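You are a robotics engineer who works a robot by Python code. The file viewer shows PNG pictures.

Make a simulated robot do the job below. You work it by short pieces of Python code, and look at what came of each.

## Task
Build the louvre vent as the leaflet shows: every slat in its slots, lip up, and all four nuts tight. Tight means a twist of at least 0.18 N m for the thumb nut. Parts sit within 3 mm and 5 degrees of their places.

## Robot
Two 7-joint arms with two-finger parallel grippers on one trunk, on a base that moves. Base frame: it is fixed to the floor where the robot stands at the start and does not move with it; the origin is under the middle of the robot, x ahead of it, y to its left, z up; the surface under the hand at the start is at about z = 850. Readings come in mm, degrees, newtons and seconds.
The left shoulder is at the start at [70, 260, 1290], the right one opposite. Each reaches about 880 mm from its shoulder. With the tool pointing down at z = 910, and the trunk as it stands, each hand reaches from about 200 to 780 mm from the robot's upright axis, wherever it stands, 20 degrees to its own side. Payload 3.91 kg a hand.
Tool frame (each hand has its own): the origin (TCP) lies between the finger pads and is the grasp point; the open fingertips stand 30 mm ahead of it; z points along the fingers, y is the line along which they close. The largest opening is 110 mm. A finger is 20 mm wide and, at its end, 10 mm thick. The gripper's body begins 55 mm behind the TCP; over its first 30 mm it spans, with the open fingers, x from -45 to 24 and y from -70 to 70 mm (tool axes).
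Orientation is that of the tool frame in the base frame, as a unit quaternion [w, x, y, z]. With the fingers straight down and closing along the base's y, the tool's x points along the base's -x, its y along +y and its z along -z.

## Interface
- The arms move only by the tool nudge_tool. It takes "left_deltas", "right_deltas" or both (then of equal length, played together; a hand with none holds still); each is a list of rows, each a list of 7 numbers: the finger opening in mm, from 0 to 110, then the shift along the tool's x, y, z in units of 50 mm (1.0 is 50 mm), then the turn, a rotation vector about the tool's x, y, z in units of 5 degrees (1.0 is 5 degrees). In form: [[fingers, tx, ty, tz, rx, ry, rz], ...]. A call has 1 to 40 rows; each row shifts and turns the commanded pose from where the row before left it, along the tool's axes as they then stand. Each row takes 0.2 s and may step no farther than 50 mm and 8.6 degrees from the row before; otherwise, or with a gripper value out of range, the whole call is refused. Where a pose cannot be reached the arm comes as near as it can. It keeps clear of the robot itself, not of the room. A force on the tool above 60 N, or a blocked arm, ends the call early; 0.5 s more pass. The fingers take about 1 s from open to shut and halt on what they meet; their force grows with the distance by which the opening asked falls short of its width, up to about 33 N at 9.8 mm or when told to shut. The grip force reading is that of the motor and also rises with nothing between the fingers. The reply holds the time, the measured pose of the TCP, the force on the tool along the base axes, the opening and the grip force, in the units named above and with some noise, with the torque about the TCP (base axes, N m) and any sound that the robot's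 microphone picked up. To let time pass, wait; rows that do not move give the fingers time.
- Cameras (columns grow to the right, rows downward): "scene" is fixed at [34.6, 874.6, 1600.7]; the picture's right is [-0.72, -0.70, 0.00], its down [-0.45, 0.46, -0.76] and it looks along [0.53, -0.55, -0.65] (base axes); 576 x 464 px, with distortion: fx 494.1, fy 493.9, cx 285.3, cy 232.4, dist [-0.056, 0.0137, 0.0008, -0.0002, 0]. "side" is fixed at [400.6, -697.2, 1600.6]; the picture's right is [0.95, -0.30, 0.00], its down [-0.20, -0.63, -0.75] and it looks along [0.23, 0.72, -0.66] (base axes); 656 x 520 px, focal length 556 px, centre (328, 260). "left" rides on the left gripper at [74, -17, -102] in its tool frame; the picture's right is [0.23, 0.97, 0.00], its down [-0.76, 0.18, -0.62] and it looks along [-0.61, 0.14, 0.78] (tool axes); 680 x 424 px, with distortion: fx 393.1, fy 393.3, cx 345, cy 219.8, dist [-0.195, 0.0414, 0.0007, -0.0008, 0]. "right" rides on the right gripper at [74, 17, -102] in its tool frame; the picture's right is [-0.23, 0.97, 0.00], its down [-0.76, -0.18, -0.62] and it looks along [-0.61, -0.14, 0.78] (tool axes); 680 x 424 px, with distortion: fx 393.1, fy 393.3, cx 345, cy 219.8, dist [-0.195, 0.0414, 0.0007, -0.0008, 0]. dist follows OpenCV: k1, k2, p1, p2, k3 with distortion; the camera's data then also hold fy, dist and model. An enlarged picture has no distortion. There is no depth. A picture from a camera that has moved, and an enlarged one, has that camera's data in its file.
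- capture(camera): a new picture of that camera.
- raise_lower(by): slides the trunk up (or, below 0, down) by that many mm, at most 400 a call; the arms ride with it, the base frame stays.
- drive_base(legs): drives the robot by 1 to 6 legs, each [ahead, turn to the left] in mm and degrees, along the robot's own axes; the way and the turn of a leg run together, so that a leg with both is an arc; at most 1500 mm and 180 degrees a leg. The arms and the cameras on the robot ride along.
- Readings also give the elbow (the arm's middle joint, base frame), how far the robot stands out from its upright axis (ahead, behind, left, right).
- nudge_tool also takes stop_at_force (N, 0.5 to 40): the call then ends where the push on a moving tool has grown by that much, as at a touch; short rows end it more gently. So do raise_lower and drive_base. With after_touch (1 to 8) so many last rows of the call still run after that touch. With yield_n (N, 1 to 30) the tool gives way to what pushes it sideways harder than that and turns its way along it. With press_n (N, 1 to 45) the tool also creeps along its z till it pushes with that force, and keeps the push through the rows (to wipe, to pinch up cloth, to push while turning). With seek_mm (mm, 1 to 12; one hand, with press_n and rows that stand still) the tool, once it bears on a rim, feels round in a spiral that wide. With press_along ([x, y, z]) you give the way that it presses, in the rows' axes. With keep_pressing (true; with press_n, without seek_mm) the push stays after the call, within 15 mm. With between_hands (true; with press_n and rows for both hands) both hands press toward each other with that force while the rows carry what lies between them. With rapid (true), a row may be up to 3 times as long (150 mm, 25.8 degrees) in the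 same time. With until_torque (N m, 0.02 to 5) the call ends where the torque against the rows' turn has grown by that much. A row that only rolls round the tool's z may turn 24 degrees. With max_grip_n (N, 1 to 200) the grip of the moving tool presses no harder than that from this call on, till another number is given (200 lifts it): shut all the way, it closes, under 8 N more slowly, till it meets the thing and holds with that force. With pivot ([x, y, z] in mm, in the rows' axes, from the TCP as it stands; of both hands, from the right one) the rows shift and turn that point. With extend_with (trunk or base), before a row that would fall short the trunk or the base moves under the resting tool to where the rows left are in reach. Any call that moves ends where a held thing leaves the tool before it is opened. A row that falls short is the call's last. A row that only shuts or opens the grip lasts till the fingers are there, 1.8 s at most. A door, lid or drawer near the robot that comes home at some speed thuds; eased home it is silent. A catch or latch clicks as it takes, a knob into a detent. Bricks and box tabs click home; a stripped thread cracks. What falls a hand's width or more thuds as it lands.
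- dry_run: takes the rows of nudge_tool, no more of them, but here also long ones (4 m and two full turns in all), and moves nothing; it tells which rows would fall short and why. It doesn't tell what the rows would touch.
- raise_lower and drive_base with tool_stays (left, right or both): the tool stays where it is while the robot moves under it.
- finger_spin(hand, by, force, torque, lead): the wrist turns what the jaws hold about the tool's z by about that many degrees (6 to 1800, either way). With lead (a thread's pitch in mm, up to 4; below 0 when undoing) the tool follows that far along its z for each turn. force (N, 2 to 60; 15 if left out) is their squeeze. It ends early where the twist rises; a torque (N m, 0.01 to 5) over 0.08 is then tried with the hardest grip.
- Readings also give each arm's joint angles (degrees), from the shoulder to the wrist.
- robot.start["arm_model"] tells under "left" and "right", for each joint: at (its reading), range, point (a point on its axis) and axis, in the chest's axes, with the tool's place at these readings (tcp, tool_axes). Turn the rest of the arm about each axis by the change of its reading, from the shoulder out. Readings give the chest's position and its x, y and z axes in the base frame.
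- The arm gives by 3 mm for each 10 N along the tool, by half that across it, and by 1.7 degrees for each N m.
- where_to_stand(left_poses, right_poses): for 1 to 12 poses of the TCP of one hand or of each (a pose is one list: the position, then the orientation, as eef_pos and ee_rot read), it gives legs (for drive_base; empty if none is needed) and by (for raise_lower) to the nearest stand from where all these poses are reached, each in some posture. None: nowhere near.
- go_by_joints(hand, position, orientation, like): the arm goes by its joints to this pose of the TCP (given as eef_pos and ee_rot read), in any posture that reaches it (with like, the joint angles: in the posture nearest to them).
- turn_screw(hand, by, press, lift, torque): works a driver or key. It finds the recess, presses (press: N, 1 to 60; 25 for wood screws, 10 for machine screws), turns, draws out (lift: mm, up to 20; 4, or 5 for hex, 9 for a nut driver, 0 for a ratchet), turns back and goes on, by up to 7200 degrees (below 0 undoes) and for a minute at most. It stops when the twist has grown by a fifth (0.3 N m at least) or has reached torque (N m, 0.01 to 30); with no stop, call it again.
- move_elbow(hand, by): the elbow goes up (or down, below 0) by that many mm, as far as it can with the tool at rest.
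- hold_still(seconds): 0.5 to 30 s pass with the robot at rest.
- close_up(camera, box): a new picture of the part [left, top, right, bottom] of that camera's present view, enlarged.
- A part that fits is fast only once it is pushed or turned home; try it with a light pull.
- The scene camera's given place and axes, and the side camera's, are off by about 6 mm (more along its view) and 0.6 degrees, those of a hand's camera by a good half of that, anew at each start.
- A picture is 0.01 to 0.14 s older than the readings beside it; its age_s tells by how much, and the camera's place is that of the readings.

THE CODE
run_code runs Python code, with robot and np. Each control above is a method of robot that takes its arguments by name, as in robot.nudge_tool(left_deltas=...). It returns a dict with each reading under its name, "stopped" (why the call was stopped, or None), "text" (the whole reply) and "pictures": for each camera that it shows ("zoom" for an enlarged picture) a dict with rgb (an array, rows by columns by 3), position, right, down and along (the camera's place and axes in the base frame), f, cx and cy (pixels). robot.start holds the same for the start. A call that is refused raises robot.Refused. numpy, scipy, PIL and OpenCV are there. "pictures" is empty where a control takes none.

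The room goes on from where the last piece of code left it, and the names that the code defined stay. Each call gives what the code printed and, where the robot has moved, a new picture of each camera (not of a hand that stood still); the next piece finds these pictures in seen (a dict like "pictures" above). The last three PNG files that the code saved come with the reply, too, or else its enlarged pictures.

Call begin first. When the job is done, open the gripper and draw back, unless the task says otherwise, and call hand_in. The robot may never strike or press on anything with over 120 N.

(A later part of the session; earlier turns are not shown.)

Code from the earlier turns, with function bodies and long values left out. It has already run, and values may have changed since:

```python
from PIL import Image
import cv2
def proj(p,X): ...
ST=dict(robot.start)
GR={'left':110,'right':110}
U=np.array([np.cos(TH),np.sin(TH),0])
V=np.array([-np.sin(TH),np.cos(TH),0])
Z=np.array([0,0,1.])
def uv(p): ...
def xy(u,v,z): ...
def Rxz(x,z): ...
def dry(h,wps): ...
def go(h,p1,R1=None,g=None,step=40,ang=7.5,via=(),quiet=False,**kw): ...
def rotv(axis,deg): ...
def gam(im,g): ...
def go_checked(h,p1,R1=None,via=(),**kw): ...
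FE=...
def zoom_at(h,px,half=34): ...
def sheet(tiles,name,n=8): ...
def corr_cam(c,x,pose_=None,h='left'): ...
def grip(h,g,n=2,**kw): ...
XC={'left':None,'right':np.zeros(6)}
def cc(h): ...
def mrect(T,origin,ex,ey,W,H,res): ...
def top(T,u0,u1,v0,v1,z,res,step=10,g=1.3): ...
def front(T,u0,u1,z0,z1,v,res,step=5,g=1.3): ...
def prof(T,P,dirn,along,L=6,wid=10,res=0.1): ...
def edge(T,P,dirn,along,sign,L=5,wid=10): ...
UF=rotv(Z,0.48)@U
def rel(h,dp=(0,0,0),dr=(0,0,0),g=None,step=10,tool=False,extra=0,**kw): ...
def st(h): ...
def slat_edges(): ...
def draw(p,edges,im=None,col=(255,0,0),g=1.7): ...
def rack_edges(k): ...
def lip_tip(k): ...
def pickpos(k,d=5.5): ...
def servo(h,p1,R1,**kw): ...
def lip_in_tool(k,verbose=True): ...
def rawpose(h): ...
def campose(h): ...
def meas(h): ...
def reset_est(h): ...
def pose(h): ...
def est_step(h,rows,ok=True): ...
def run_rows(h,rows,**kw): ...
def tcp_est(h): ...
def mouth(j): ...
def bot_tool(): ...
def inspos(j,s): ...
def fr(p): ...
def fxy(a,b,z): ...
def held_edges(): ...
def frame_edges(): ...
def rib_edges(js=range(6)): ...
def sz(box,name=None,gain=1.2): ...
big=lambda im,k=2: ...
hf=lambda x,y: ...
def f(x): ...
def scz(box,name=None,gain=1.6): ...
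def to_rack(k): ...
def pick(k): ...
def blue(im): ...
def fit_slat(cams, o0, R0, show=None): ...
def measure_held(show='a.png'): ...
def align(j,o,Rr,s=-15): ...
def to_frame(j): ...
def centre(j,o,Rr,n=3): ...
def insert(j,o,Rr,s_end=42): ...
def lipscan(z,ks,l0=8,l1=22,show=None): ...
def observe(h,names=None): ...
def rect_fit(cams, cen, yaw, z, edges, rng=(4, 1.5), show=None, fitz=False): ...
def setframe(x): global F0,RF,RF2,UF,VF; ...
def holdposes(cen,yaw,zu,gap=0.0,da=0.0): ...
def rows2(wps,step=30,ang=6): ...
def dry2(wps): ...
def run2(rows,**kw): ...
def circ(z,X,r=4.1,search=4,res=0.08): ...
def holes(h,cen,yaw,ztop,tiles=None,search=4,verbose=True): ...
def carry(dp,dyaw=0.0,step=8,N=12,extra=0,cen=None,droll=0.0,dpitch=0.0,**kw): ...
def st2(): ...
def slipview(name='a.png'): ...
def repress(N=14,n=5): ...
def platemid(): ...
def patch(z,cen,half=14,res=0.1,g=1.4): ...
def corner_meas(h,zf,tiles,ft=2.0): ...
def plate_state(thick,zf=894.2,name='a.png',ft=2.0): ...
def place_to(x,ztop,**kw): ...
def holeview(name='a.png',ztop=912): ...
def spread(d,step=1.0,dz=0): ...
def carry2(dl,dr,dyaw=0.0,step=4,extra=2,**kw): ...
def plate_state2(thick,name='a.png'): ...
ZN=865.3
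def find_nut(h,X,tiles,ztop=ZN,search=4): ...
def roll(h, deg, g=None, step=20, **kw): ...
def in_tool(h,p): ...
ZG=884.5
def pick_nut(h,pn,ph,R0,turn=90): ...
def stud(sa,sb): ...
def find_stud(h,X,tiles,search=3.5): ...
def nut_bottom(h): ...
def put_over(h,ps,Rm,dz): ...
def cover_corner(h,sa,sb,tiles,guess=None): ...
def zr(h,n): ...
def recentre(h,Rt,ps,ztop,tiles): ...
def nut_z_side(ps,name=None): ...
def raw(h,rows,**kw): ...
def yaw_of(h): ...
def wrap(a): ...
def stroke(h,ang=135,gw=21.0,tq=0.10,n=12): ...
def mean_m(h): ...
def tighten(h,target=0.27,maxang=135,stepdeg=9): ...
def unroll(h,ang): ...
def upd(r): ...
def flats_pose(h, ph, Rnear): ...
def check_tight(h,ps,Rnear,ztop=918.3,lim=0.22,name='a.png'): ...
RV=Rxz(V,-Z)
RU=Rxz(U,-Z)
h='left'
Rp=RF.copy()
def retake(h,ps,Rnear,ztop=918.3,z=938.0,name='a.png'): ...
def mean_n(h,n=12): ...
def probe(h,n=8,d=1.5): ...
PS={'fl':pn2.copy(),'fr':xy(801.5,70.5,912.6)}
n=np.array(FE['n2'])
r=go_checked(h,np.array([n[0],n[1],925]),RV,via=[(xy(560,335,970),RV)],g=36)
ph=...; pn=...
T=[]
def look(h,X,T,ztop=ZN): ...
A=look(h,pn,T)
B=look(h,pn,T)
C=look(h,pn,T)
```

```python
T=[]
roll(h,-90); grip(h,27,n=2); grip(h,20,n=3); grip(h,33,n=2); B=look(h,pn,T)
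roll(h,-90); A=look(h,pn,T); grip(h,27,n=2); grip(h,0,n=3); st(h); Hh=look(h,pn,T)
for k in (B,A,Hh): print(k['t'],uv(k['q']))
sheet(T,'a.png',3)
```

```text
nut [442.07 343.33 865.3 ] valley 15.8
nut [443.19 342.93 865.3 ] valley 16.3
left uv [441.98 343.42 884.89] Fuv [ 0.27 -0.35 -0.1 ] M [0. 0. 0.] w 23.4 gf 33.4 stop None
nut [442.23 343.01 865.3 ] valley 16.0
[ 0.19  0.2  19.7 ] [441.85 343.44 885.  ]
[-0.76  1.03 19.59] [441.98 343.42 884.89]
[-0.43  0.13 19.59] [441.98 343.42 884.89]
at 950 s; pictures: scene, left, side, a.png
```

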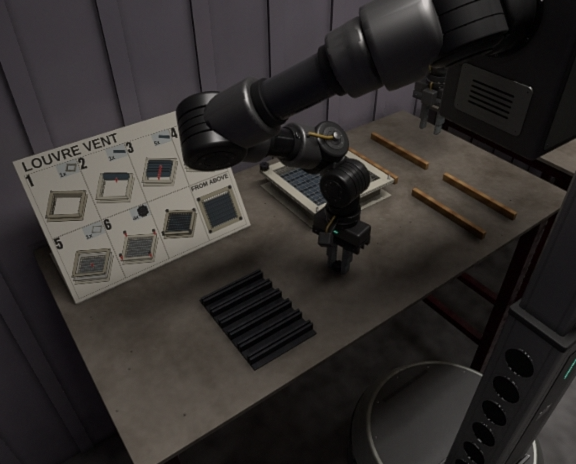

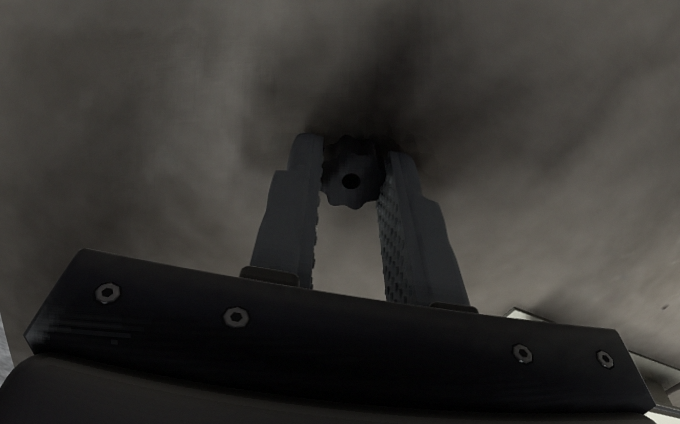

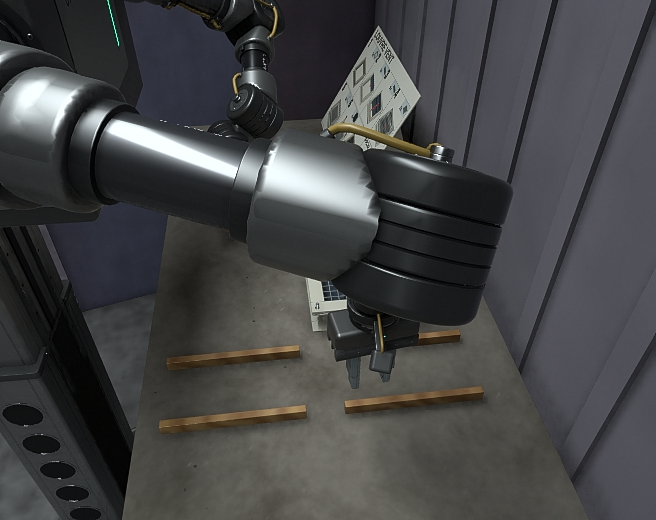

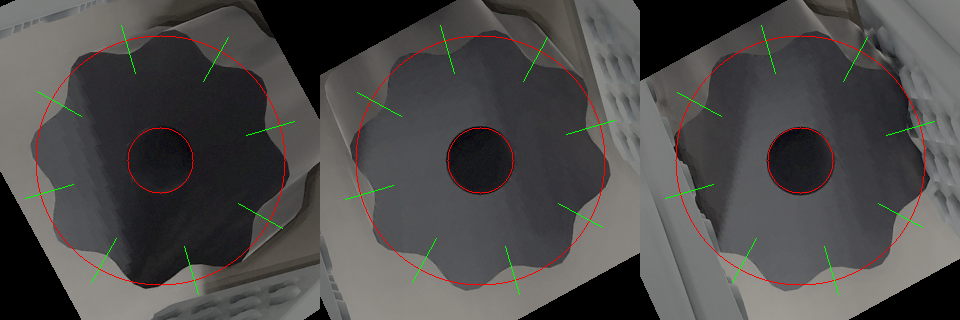

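```python
NB=np.array([-0.1,0,33.9])
rel(h,Z*20,step=8); S=stud(-1,1)
r=go_checked(h,np.array([S[0],S[1],975]),Rp,via=[(xy(470,335,950),Rp),(xy(520,315,975),Rp)],step=25); assert r is not None
dry(h,[(np.array([S[0],S[1],938]),Rp),(np.array([S[0],S[1],938]),rotv(Z,-90)@Rp),(np.array([S[0],S[1],938]),rotv(Z,-180)@Rp)])
T=[]; ps,zs=find_stud(h,S,T); K0=cover_corner(h,-1,1,T); SK=ps-K0; print('K',uv(K0),'SK',uv(SK))
T=[cv2.resize(x,(300,300)) for x in T]; sheet(T,'a.png',2); Image.fromarray(gam(zs['rgb'],1.2)).save('b.png')
```

```text
left uv [579.8  295.87 975.28] err [-0.52 -0.01 -0.28] [-0.03 -0.06  0.07] F [-0.5  0.3  0.1] w 23.3 j [  77.   31. -113.  118.  -68.  -23.   86.]
DRY every row is in reach
stud [578.89 296.52 912.6 ] in tool [ 0.63 -0.83 62.68]
K [566.91 306.16 901.6 ] SK [11.99 -9.64 11.  ]
at 954 s; pictures: scene, left, side, a.png, b.png
```

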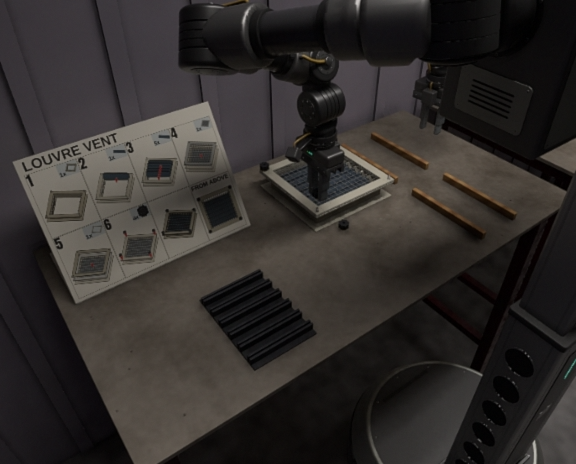

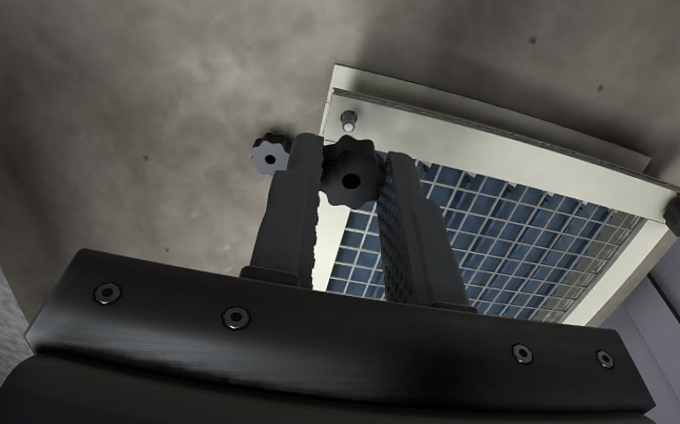

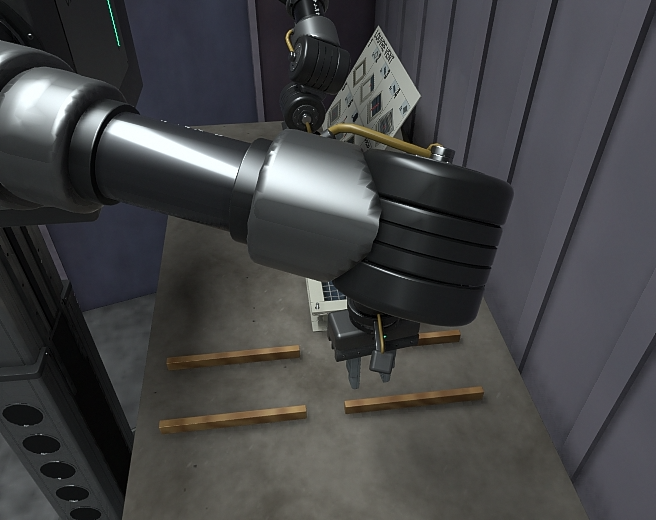

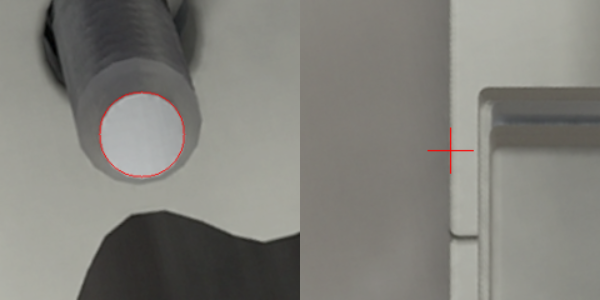

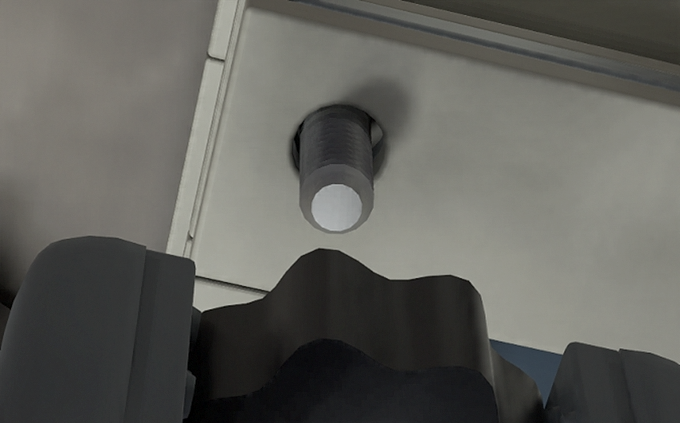

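```python
def corner_tile(z,P):
    t=patch(z,P,4,0.02,1.5); n=t.shape[0]; t=np.ascontiguousarray(t)
    for k in range(-3,4):
        x=int(n/2+k/0.02); cv2.line(t,(x,0),(x,8),(255,0,0),1); cv2.line(t,(0,x),(8,x),(255,0,0),1)
    cv2.drawMarker(t,(n//2,n//2),(255,0,0),cv2.MARKER_CROSS,40,1); return t
def corner_view(h,P):
    upd(robot.hold_still(seconds=0.5)); c=cc(h); z=corr_cam(zoom_at(h,proj(c,P)[0]),XC[h],pose(h),h); return corner_tile(z,P)
K0=K0+UF*2.3; t0=corner_view(h,K0); SK=ps-K0
r=put_over(h,ps,Rp,3); t1=corner_view(h,K0); print(uv(ps),uv(nut_bottom(h)))
sheet([t0,t1],'a.png',2)
```

```text
left uv [578.98 296.6  949.49] err [-0.08  0.03  0.01] [-0.04 -0.05  0.02] F [ 1.3  0.2 -0.7] w 23.3 j [  75.   31. -115.  115.  -65.  -25.   82.]
[578.89 296.52 912.6 ] [578.95 296.52 915.59]
at 957 s; pictures: scene, left, side, a.png
```

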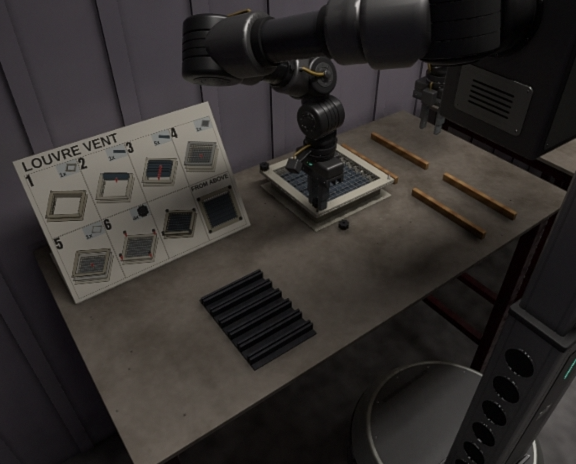

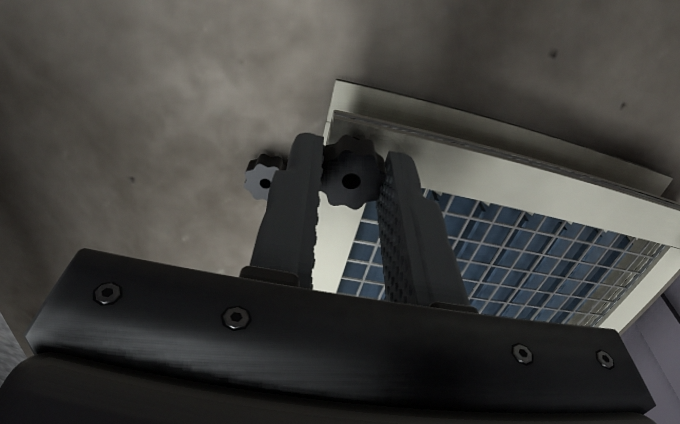

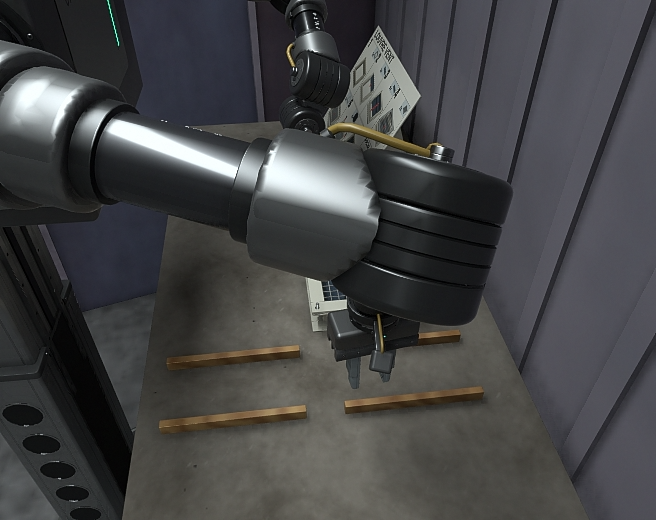

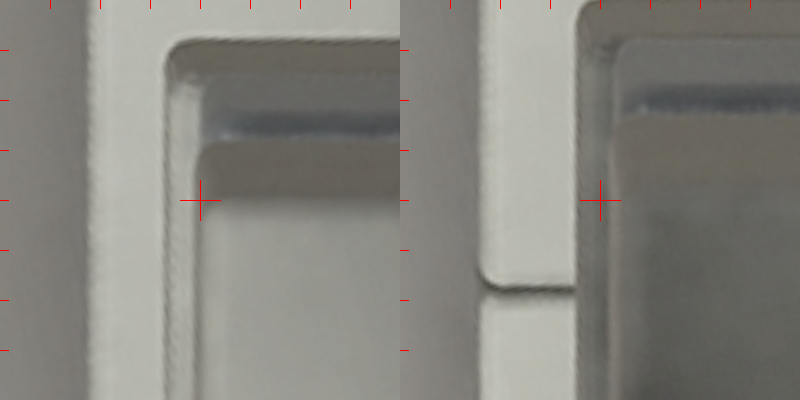

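```python
rel(h,U*0.2+V*0.3-Z*1); ps=ps+U*0.25+V*0.3
rel(h,-Z*8.5,step=0.8,stop_at_force=3); st(h); print(uv(nut_bottom(h)))
```

```text
NEW KEY stopped in row 11 (left hand) the force on the tool changed by as much as was asked; the commanded pose now lies on the row's line, as far along as the tool got
STOPPED stopped in row 11 (left hand): the force on the tool changed by as much as was asked; the commanded pose now lies on the row's line, as far along as the tool got
left uv [579.06 296.07 940.35] Fuv [-0.72  0.57  0.6 ] M [-0.   -0.08  0.02] w 23.3 gf 33.2 stop stopped in row 11 (left hand): the force on the tool changed by as much as was asked; the commanded pose now lies on the row's line, as far along as the tool got
[579.07 295.97 906.45]
at 960 s; pictures: scene, left, side
```

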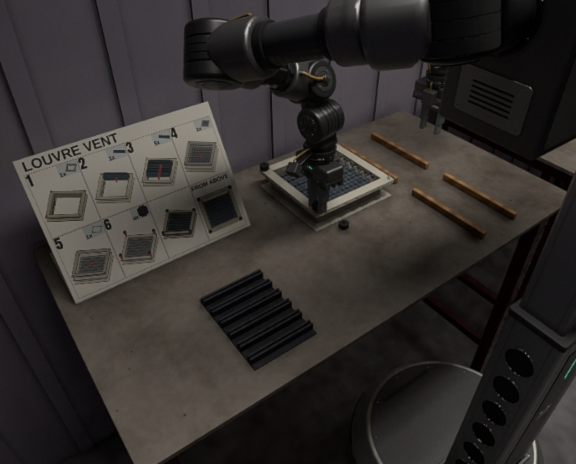

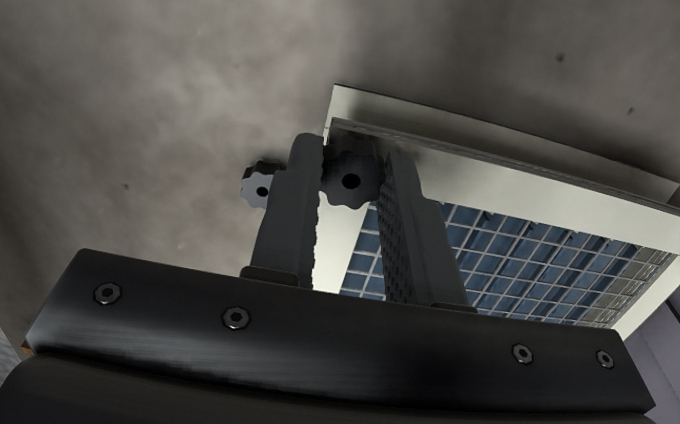

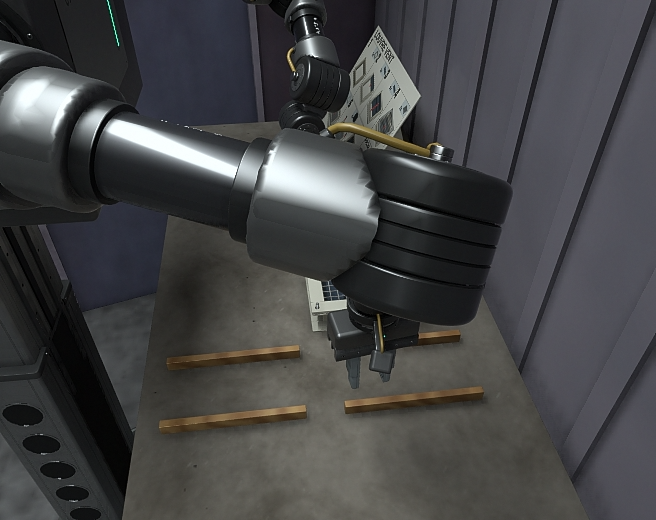

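```python
run_rows(h,zr(h,5),press_n=4); st(h)
roll(h,75,step=12,press_n=4); st(h); print(ST[h+'_joint angles'])
roll(h,60,step=12,press_n=4); st(h); print(ST[h+'_joint angles']); tot=135
reset_est(h); rel(h,Z*0.8)
pn,ph=retake(h,ps,rotv(Z,-22)@Rp,ztop=922.0,z=939.5)
for i in range(3):
    s,got=stroke(h); tot+=got
    if s: break
print(tot,ST[h+'_joint angles'],ST['chest position'])
```

```text
left uv [579.   296.13 940.37] Fuv [ 1.43 -0.54  3.6 ] M [-0.04 -0.04  0.01] w 23.3 gf 33.3 stop None
left uv [579.35 296.35 940.06] Fuv [-0.12  0.08  3.8 ] M [-0.02 -0.    0.02] w 23.3 gf 33.3 stop None
[76.3, 29.7, -119.2, 113.9, -60.7, -25.0, 6.6]
left uv [579.45 296.5  939.74] Fuv [-0.21  0.57  3.3 ] M [-0.02 -0.01  0.  ] w 23.3 gf 32.8 stop None
[78.6, 28.3, -123.3, 114.1, -57.4, -24.3, -52.5]
nut [579.94 296.42 922.  ] valley -0.4
left uv [579.53 296.03 939.63] err [ 0.48  0.3  -0.13] [-0.07  0.28  0.01] F [ 1.3 -0.5 -0.3] w 33.3 j [  71.   32. -110.  114.  -68.  -27.   79.]
nut [579.78 295.86 922.  ] valley 0.5
in tool [-0.2   0.18 17.63]
  turned 135 w 24.3 24.3 gf 10.9 F [1.3, -0.9, 0.2] Mz -0.01 z 939.2 None
  turned 135 w 24.6 24.6 gf 9.7 F [-1.3, -0.3, -0.1] Mz 0.01 z 940.7 None
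  turned 135 w 23.9 23.8 gf 7.9 F [0.6, -2.7, 0.8] Mz 0.01 z 939.2 None
540.5623356927438 [71.3, 31.9, -111.0, 113.5, -67.1, -26.6, 78.8] [211.7, 41.9, 1411.8]
at 990 s; pictures: scene, left, side, a.png
```

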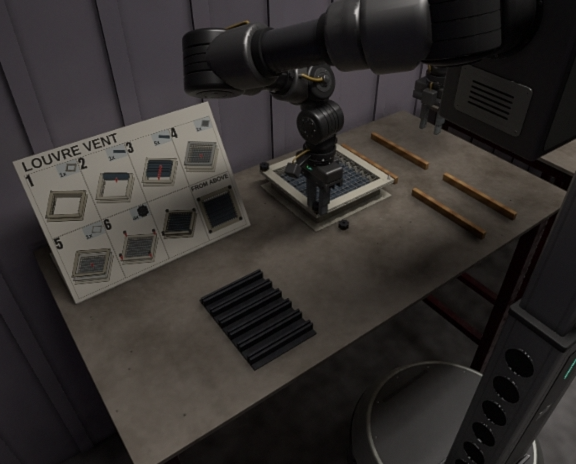

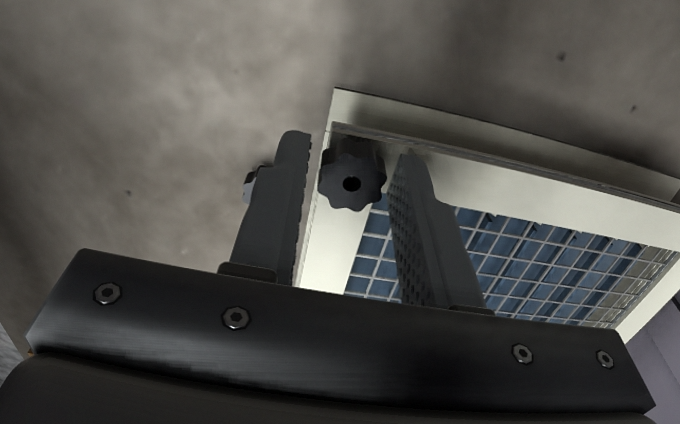

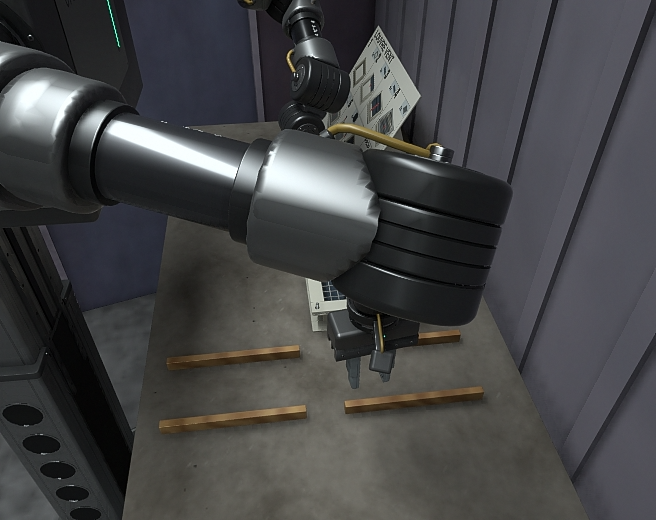

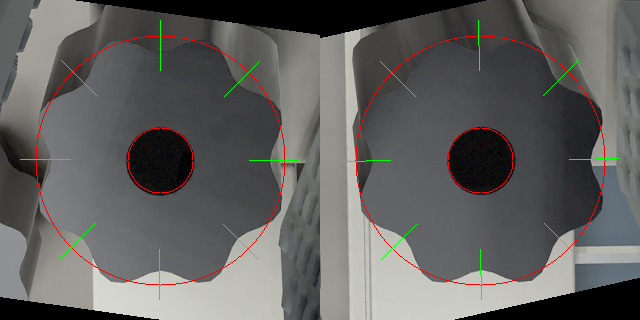

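```python
pn,ph=retake(h,ps,Rp,ztop=920.9,z=938.5)
for i in range(8):
    s,got=stroke(h); tot+=got
    if s: break
print(tot,ST[h+'_joint angles'],ST['chest position'])
```

```text
nut [578.74 296.74 920.9 ] valley 2.0
left uv [578.8  296.56 938.51] err [-0.02  0.18 -0.01] [-0.14  0.11 -0.01] F [0.4 0.  0.8] w 32.8 j [  71.   31. -111.  114.  -68.  -27.   82.]
nut [579.38 298.02 920.9 ] valley 2.2
in tool [ 1.39  0.61 17.62]
  turned 135 w 24.0 24.0 gf 10.4 F [-1.2, 1.9, -0.4] Mz -0.01 z 939.1 None
  turned 135 w 24.2 24.2 gf 11.7 F [-0.2, 0.9, -0.5] Mz 0.01 z 938.5 None
  turned 135 w 24.6 24.6 gf 10.0 F [-0.3, 0.1, -0.2] Mz 0.05 z 939.0 None
  turned 135 w 24.0 23.9 gf 10.5 F [2.7, 2.0, 0.2] Mz 0.04 z 940.2 None
  turned 135 w 23.7 23.7 gf 10.4 F [1.8, 1.7, 0.0] Mz 0.01 z 938.5 None
  turned 135 w 24.3 24.3 gf 11.4 F [1.3, -1.4, 0.1] Mz 0.03 z 938.2 None
  NEW KEY stopped in row 10 (left hand) the torque grew by the amount asked; the commanded pose is now the measured one
  turned 106 w 24.6 23.7 gf 7.7 F [0.2, -0.4, 0.8] Mz -0.02 z 939.2 stopped in row 10 (left hand): the torque grew by the amount asked; the commanded pose is now the measured one
1457.5693788936524 [76.5, 29.4, -119.5, 114.3, -61.0, -25.0, -22.5] [212.6, 41.0, 1409.6]
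at 1033 s; pictures: scene, left, side, a.png
```

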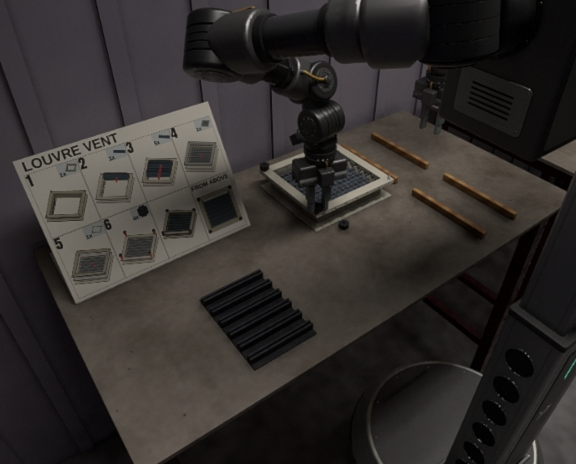

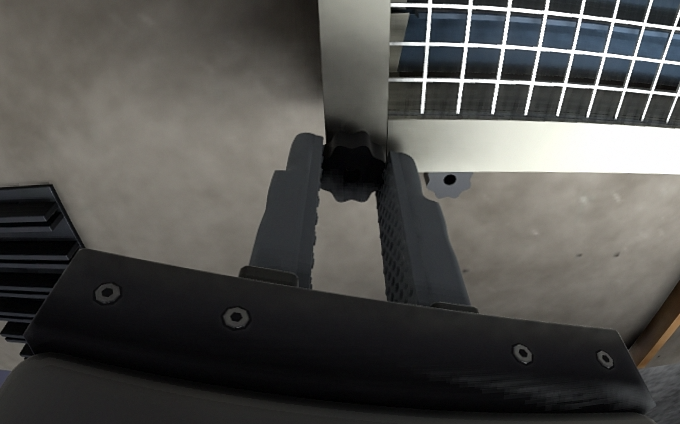

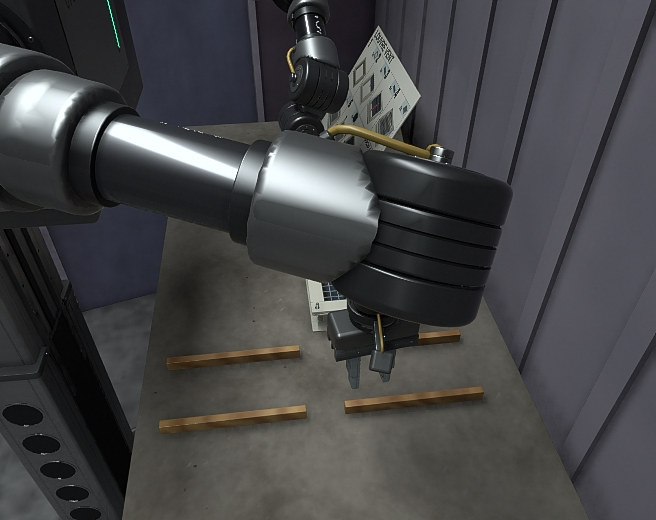

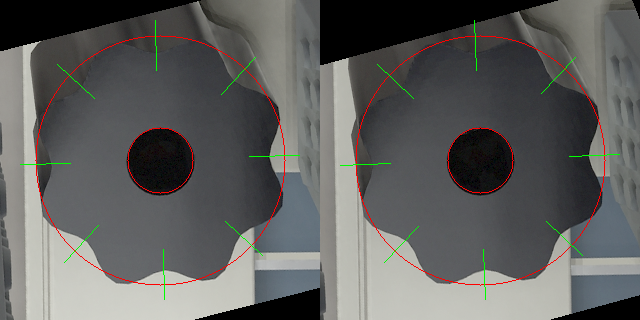

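```python
pn,ph=retake(h,ps,Rp)
done,cmd=tighten(h,target=0.24); print(done,cmd)
grip(h,34,n=2); ph0=ph
pn,ph=retake(h,ps,Rp,name='b.png'); print('expected',(ph0-cmd+22.5)%45-22.5,'seen',ph)
```

```text
nut [580.02 296.82 918.3 ] valley 0.2
left uv [579.77 296.84 938.16] err [ 0.24 -0.07 -0.16] [-0.09  0.04 -0.01] F [-0.2  0.4  0.9] w 32.6 j [  70.   32. -110.  113.  -68.  -27.   80.]
nut [580.02 297.06 918.3 ] valley -0.1
in tool [ 0.18  0.25 19.86]
zero 0.017 [(9, 0.09, 23.6), (18, 0.09, 23.6), (27, 0.1, 23.6), (36, 0.11, 23.6), (45, 0.19, 23.6), (54, 0.15, 23.6), (63, 0.18, 23.6), (72, 0.19, 23.6), (81, 0.19, 23.6), (90, 0.22, 23.6), (99, 0.24, 23.6), (108, 0.24, 23.7)]
True 108
nut [579.3  296.26 918.3 ] valley -16.5
left uv [579.23 296.41 937.77] err [ 0.05 -0.17  0.23] [-0.06 -0.07  0.06] F [ 0.2 -1.  -0.1] w 33.5 j [  71.   32. -111.  113.  -67.  -26.   63.]
nut [578.66 296.5  918.3 ] valley -16.9
in tool [-0.09 -0.53 19.47]
expected -18.13405118837416 seen -16.8915321458072
at 1078 s; pictures: scene, left, side, a.png, b.png
```

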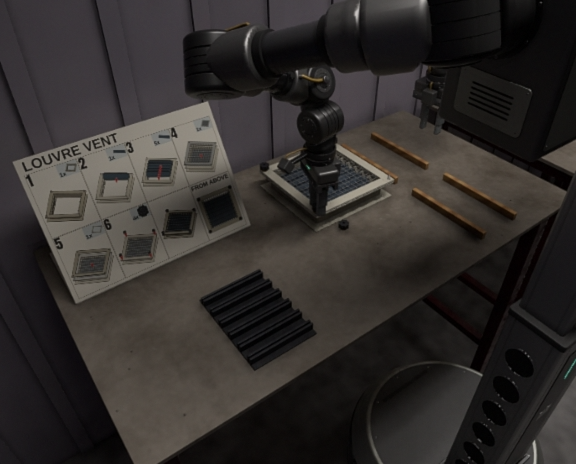

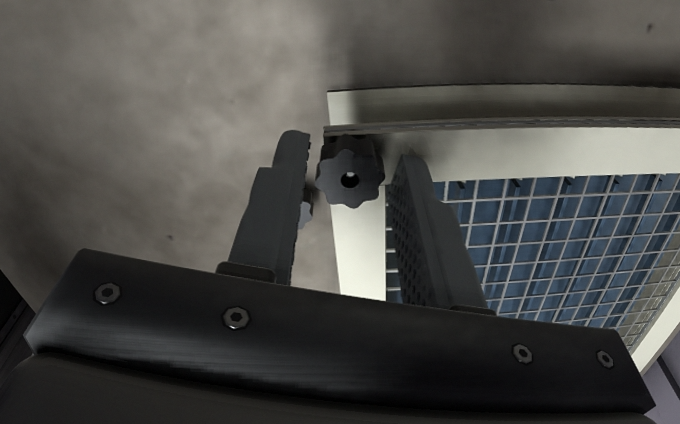

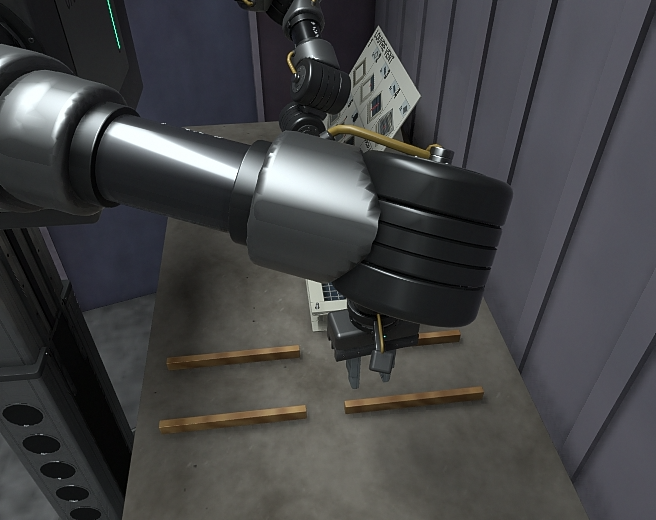

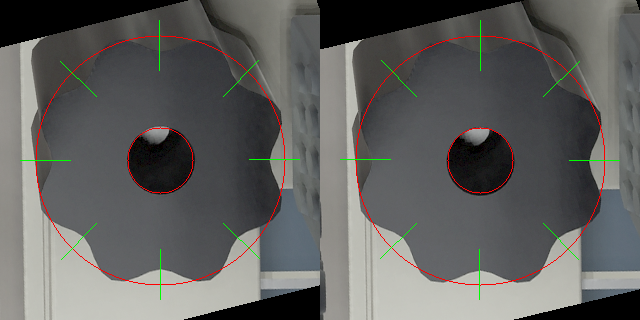

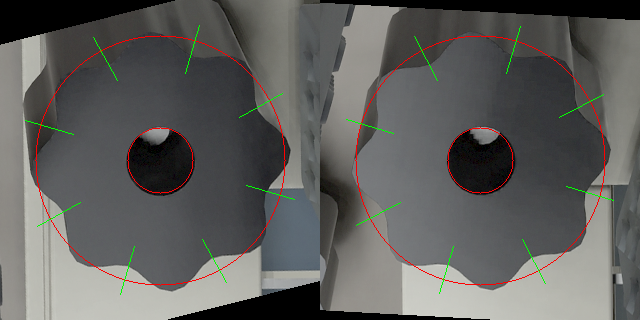

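```python
probe(h,4,1.5)
T=[]; pn2,ph2=find_nut(h,ps,T,ztop=918.3); print('nut turned',((ph-ph2)+22.5)%45-22.5); PS['nl']=pn2.copy(); print('zero',mean_n(h,6))
rel(h,Z*30,step=8,stop_at_force=4); st(h)
r=go_checked(h,xy(560,470,1050),RV,via=[(xy(578,300,1010),None)])
```

```text
[(np.float64(1.3), 0.17, 24.0), (np.float64(2.7), 0.18, 24.0), (np.float64(4.1), 0.14, 23.8), (np.float64(5.6), 0.18, 23.7)]
nut [578.9  297.38 918.3 ] valley -18.4
nut turned 1.5484676210461856
zero (0.008, 0.01)
left uv [579.38 297.36 966.91] Fuv [ 0.02 -0.61  0.3 ] M [-0.01 -0.01 -0.02] w 33.9 gf 0.0 stop None
left uv [ 559.12  470.36 1050.41] err [ 0.79 -0.52 -0.41] [0.28 0.04 0.04] F [0.9 0.3 0. ] w 33.9 j [  89.   64. -112.  128.  -71.  -15.   61.]
at 1095 s; pictures: scene, left, side, 2027_zoom.png
```

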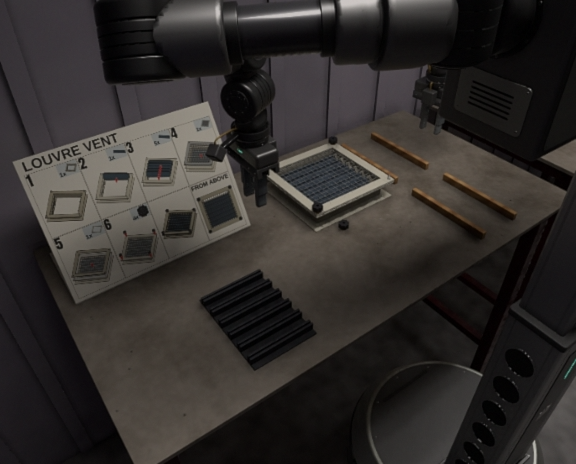

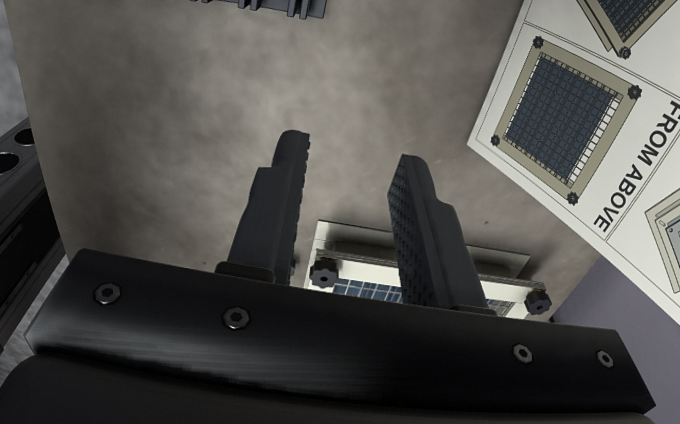

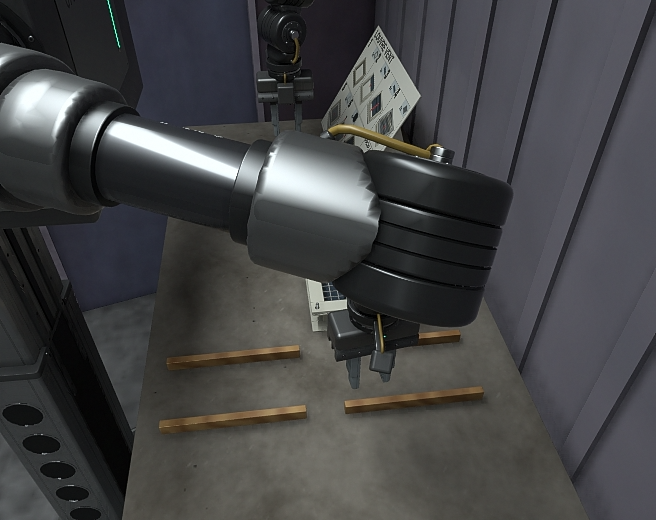

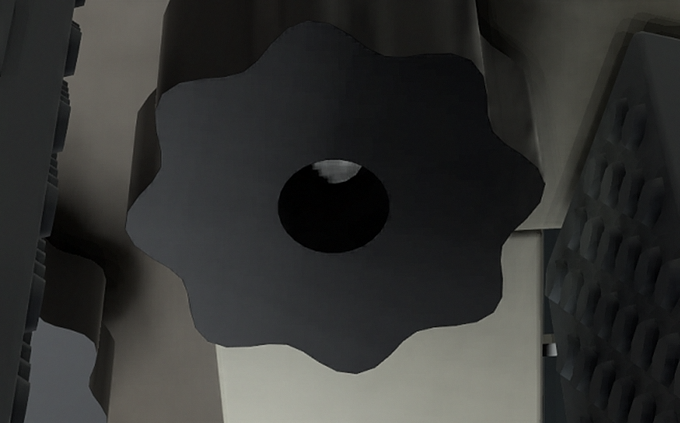

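```python
h='right'; n=np.array(FE['n3'])
dry(h,[(xy(560,100,1000),RU),(np.array([n[0],n[1],1000]),RU),(np.array([n[0],n[1],884]),RU)])
r=go_checked(h,np.array([n[0]-0,n[1],950]),RU,via=[(xy(560,100,1000),RU),(np.array([n[0],n[1],990]),RU)],g=36)
if r is not None:
    T=[]; pn,ph=find_nut(h,n,T); sheet(T,'a.png',1)
```

```text
DRY right hand would fall short: row 15, 16, 17, 18 (row 15: joint 2, 5 at its end (1 is at the shoulder); short by 18.0 mm and 0.0 degrees; no clear posture reaches the last pose from here; it does with the tool turned by [15.0, -3.0, 0.0] degrees about the base axes; with extend_with the robot looks for a place from which the rows are in reach)
NOT MOVED: right hand would fall short: row 15, 16 (row 15: joint 2, 5 at its end (1 is at the shoulder); short by 18.0 mm and 0.0 degrees; no clear posture reaches the last pose from here; it does with the tool turned by [15.0, -3.0, 0.0] degrees about the base axes; with extend_with the robot looks for a place from which the rows are in reach)
at 1095 s; pictures: scene, side
```

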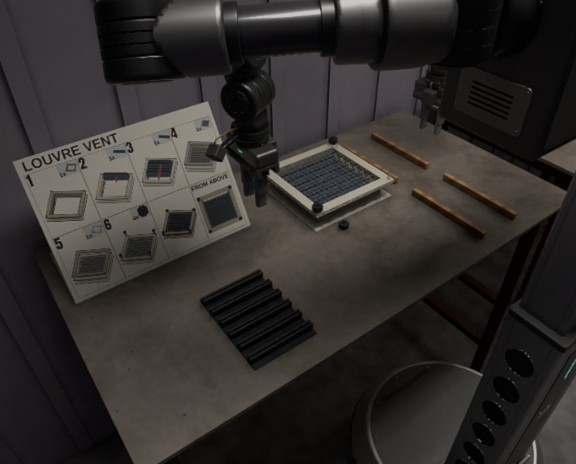

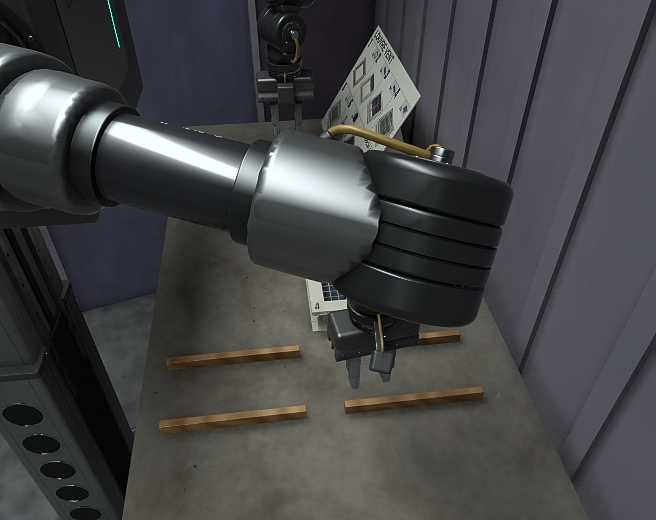

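```python
h='left'; ps=PS['nl']
r=go_checked(h,np.array([ps[0],ps[1],965]),Rp,via=[(xy(578,300,1010),Rp)],g=34); assert r is not None
T=[]; pn,ph=find_nut(h,ps,T,ztop=918.3); Rs=flats_pose(h,ph,Rp)
go(h,np.array([pn[0],pn[1],960]),Rs,quiet=True); r=go(h,np.array([pn[0],pn[1],936.5]),Rs,step=4,stop_at_force=3); assert not r['stopped']
pn,ph=retake(h,ps,Rs,z=936.5)
def twist(h,n=6,d=3.0,lim=0.33):
    raw(h,[[22,0,0,0,0,0,0]]); raw(h,[[0,0,0,0,0,0,0]]*2); GR[h]=0; y0=yaw_of(h); log=[]; k=0
    for i in range(n):
        raw(h,[[0,0,0,0,0,0,d/5]]); k+=1; m=ST[h+'_moment'][2]
        log.append((float(round(-wrap(yaw_of(h)-y0),1)),m,ST[h+'_gripper_width']))
        if len(log)>1 and (log[-1][1]+log[-2][1])/2>lim: break
    raw(h,[[34,0,0,0,0,0,0]]); GR[h]=34; raw(h,[[34,0,0,0,0,0,-k*d/5]]); reset_est(h); print(log); return k*d
c=twist(h,6,3)
T=[]; pn2,ph2=find_nut(h,ps,T,ztop=918.3); print('cmd',c,'nut turned',((ph-ph2)+15)%45-15); sheet(T,'b.png',1)
```

```text
left uv [578.02 297.76 963.87] err [ 0.8  -0.54  1.13] [ 0.   -0.04  0.21] F [0.1 0.2 0.3] w 33.9 j [  77.   31. -115.  118.  -66.  -24.   85.]
nut [579.46 295.46 918.3 ] valley -17.4
left uv [579.74 295.53 936.81] err [-0.29 -0.02 -0.31] [-0.   -0.03 -0.06] F [ 0.3 -0.4  0.3] w 33.9 j [  75.   30. -116.  114.  -64.  -25.   63.]
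nut [579.14 296.5  918.3 ] valley -17.9
left uv [579.13 296.04 936.27] err [0.1  0.45 0.23] [-0.06  0.02  0.04] F [0.5 0.1 0.9] w 33.9 j [  74.   30. -116.  114.  -64.  -26.   63.]
nut [579.22 296.9  918.3 ] valley -17.6
in tool [ 0.82 -0.18 17.97]
[(2.5, 0.22, 24.0), (5.6, 0.18, 23.9), (8.9, 0.07, 23.5), (11.7, 0.22, 23.3), (14.2, 0.36, 23.3), (17.0, 0.46, 23.3)]
nut [578.42 296.9  918.3 ] valley -19.4
cmd 18 nut turned 1.8639436987628706
at 1110 s; pictures: scene, left, side, a.png, b.png
```

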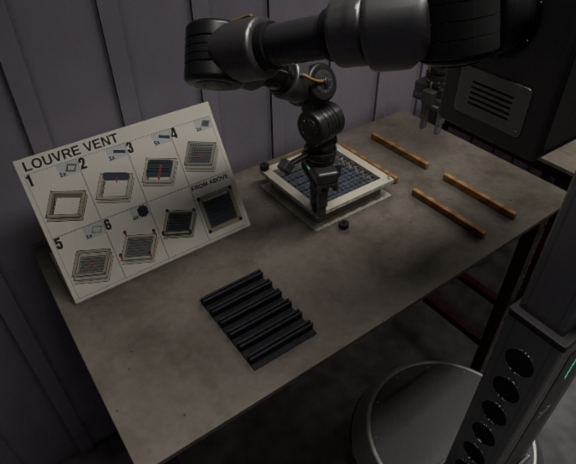

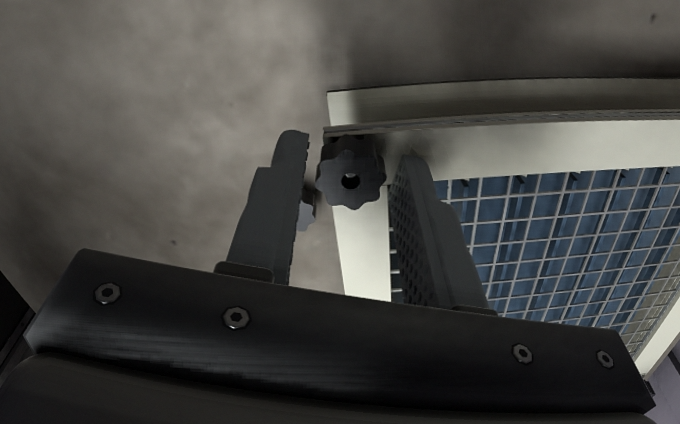

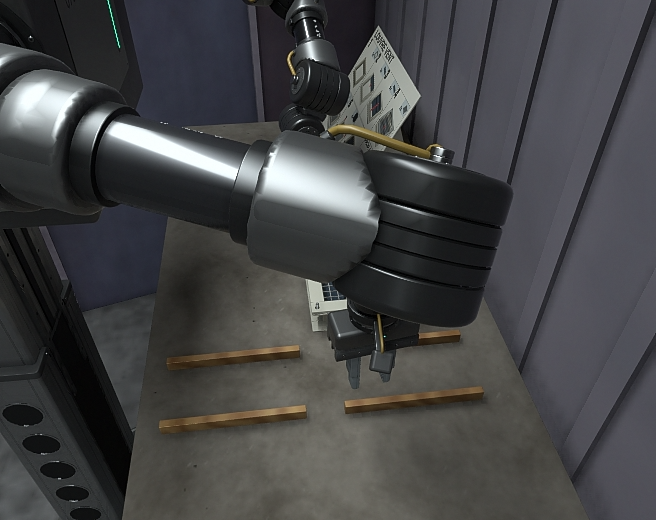

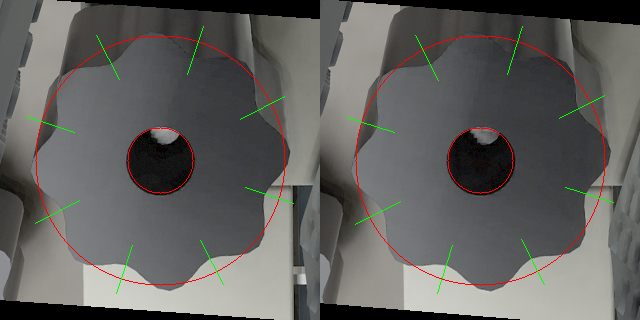

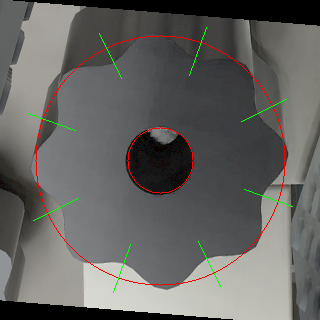

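```python
rel(h,Z*30,step=8,stop_at_force=4); st(h)
n=np.array(FE['n3'])
r=go_checked(h,np.array([n[0],n[1],950]),RU,via=[(xy(565,275,975),rotv(Z,30)@RU),(np.array([n[0],n[1],970]),RU)],g=34); assert r is not None
upd(robot.hold_still(seconds=0.5)); c=cc(h); z=corr_cam(zoom_at(h,proj(c,np.array([n[0],n[1],ZN]))[0]),XC[h],pose(h),h); Image.fromarray(gam(z['rgb'],1.5)).save('b.png')
T=[]; pn,ph=find_nut(h,n,T); sheet(T,'a.png',1); print(fr(pn))
```

```text
left uv [578.75 295.19 965.19] Fuv [0.16 0.23 0.4 ] M [-0.05 -0.03  0.01] w 34.2 gf 0.0 stop None
left uv [544.2  244.08 949.92] err [-0.51 -0.19  0.08] [-0.04  0.05  0.13] F [-0.2 -0.7 -0.1] w 34.2 j [  77.   20. -120.  119.  -65.  -28.    6.]
nut [542.62 243.63 865.3 ] valley 2.0
[-146.35   62.35  865.3 ]
at 1115 s; pictures: scene, left, side, b.png, a.png
```

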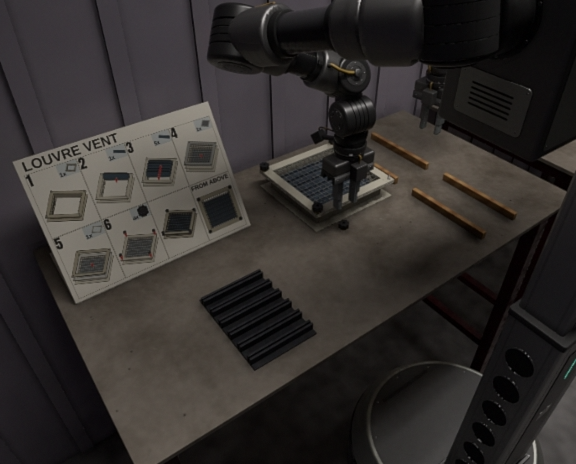

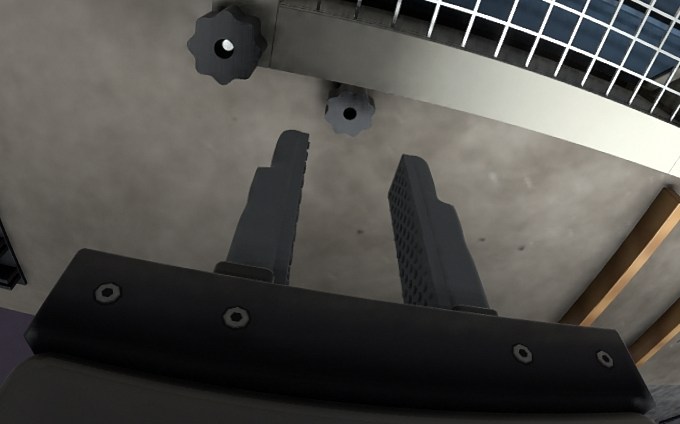

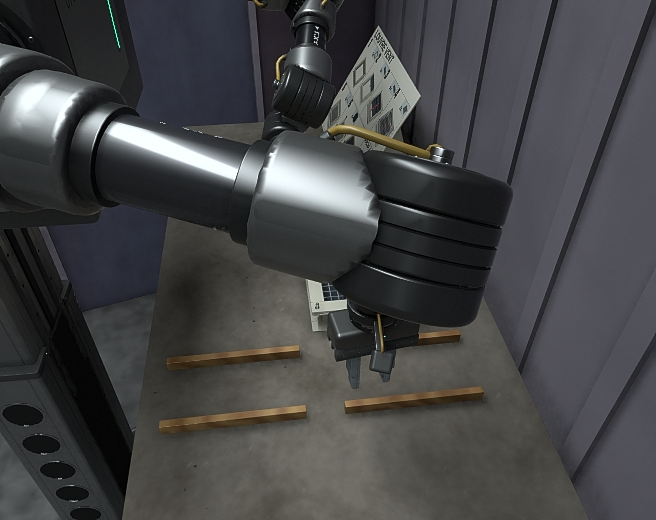

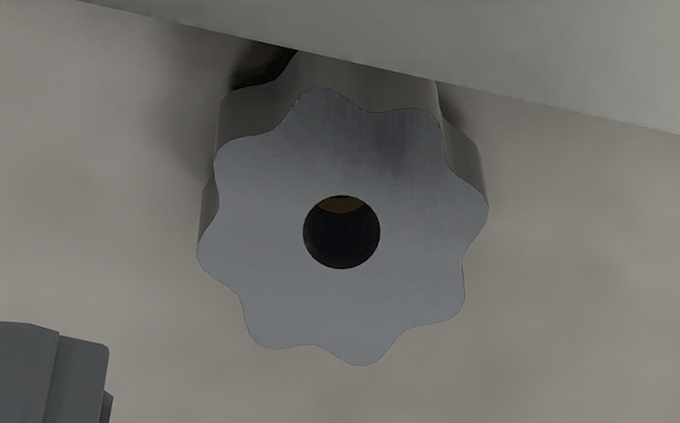

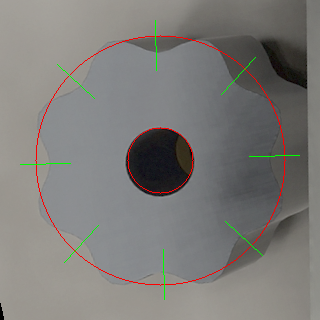

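```python
Rs=flats_pose(h,ph,RU); tgt=xy(512,100,0)
RmV=Rxz(-V,-Z)
dry('right',[(np.array([tgt[0],tgt[1],950]),RmV),(np.array([tgt[0],tgt[1],884]),rotv(Z,100)@RmV),(np.array([tgt[0],tgt[1],884]),rotv(Z,-10)@RmV)])
dry(h,[(np.array([pn[0],pn[1],884]),Rs),(xy(512,235,895),Rs),(np.array([tgt[0],tgt[1],895]),Rs),(np.array([tgt[0],tgt[1],884]),Rs),(np.array([tgt[0],tgt[1],930]),Rs)])
go(h,np.array([pn[0],pn[1],945]),Rs,quiet=True)
r=go(h,np.array([pn[0],pn[1],ZG]),Rs,step=4,stop_at_force=3); assert not r['stopped']
grip(h,27,n=2); grip(h,0,n=3); st(h)
rel(h,Z*12,step=4,stop_at_force=4); st(h)
```

```text
DRY every row is in reach
DRY every row is in reach
left uv [542.55 243.57 884.91] err [ 0.08  0.05 -0.41] [-0.06  0.05  0.03] F [-0.7  0.4 -0.9] w 34.2 j [  69.   20. -122.  109.  -58.  -31.   -2.]
left uv [542.55 243.57 884.91] Fuv [-0.65 -0.33  0.6 ] M [-0.01 -0.   -0.01] w 24.0 gf 32.8 stop None
left uv [542.85 243.37 897.05] Fuv [ 0.08 -0.39  0.5 ] M [ 0.   -0.02  0.  ] w 24.0 gf 32.7 stop None
at 1123 s; pictures: scene, left, side
```

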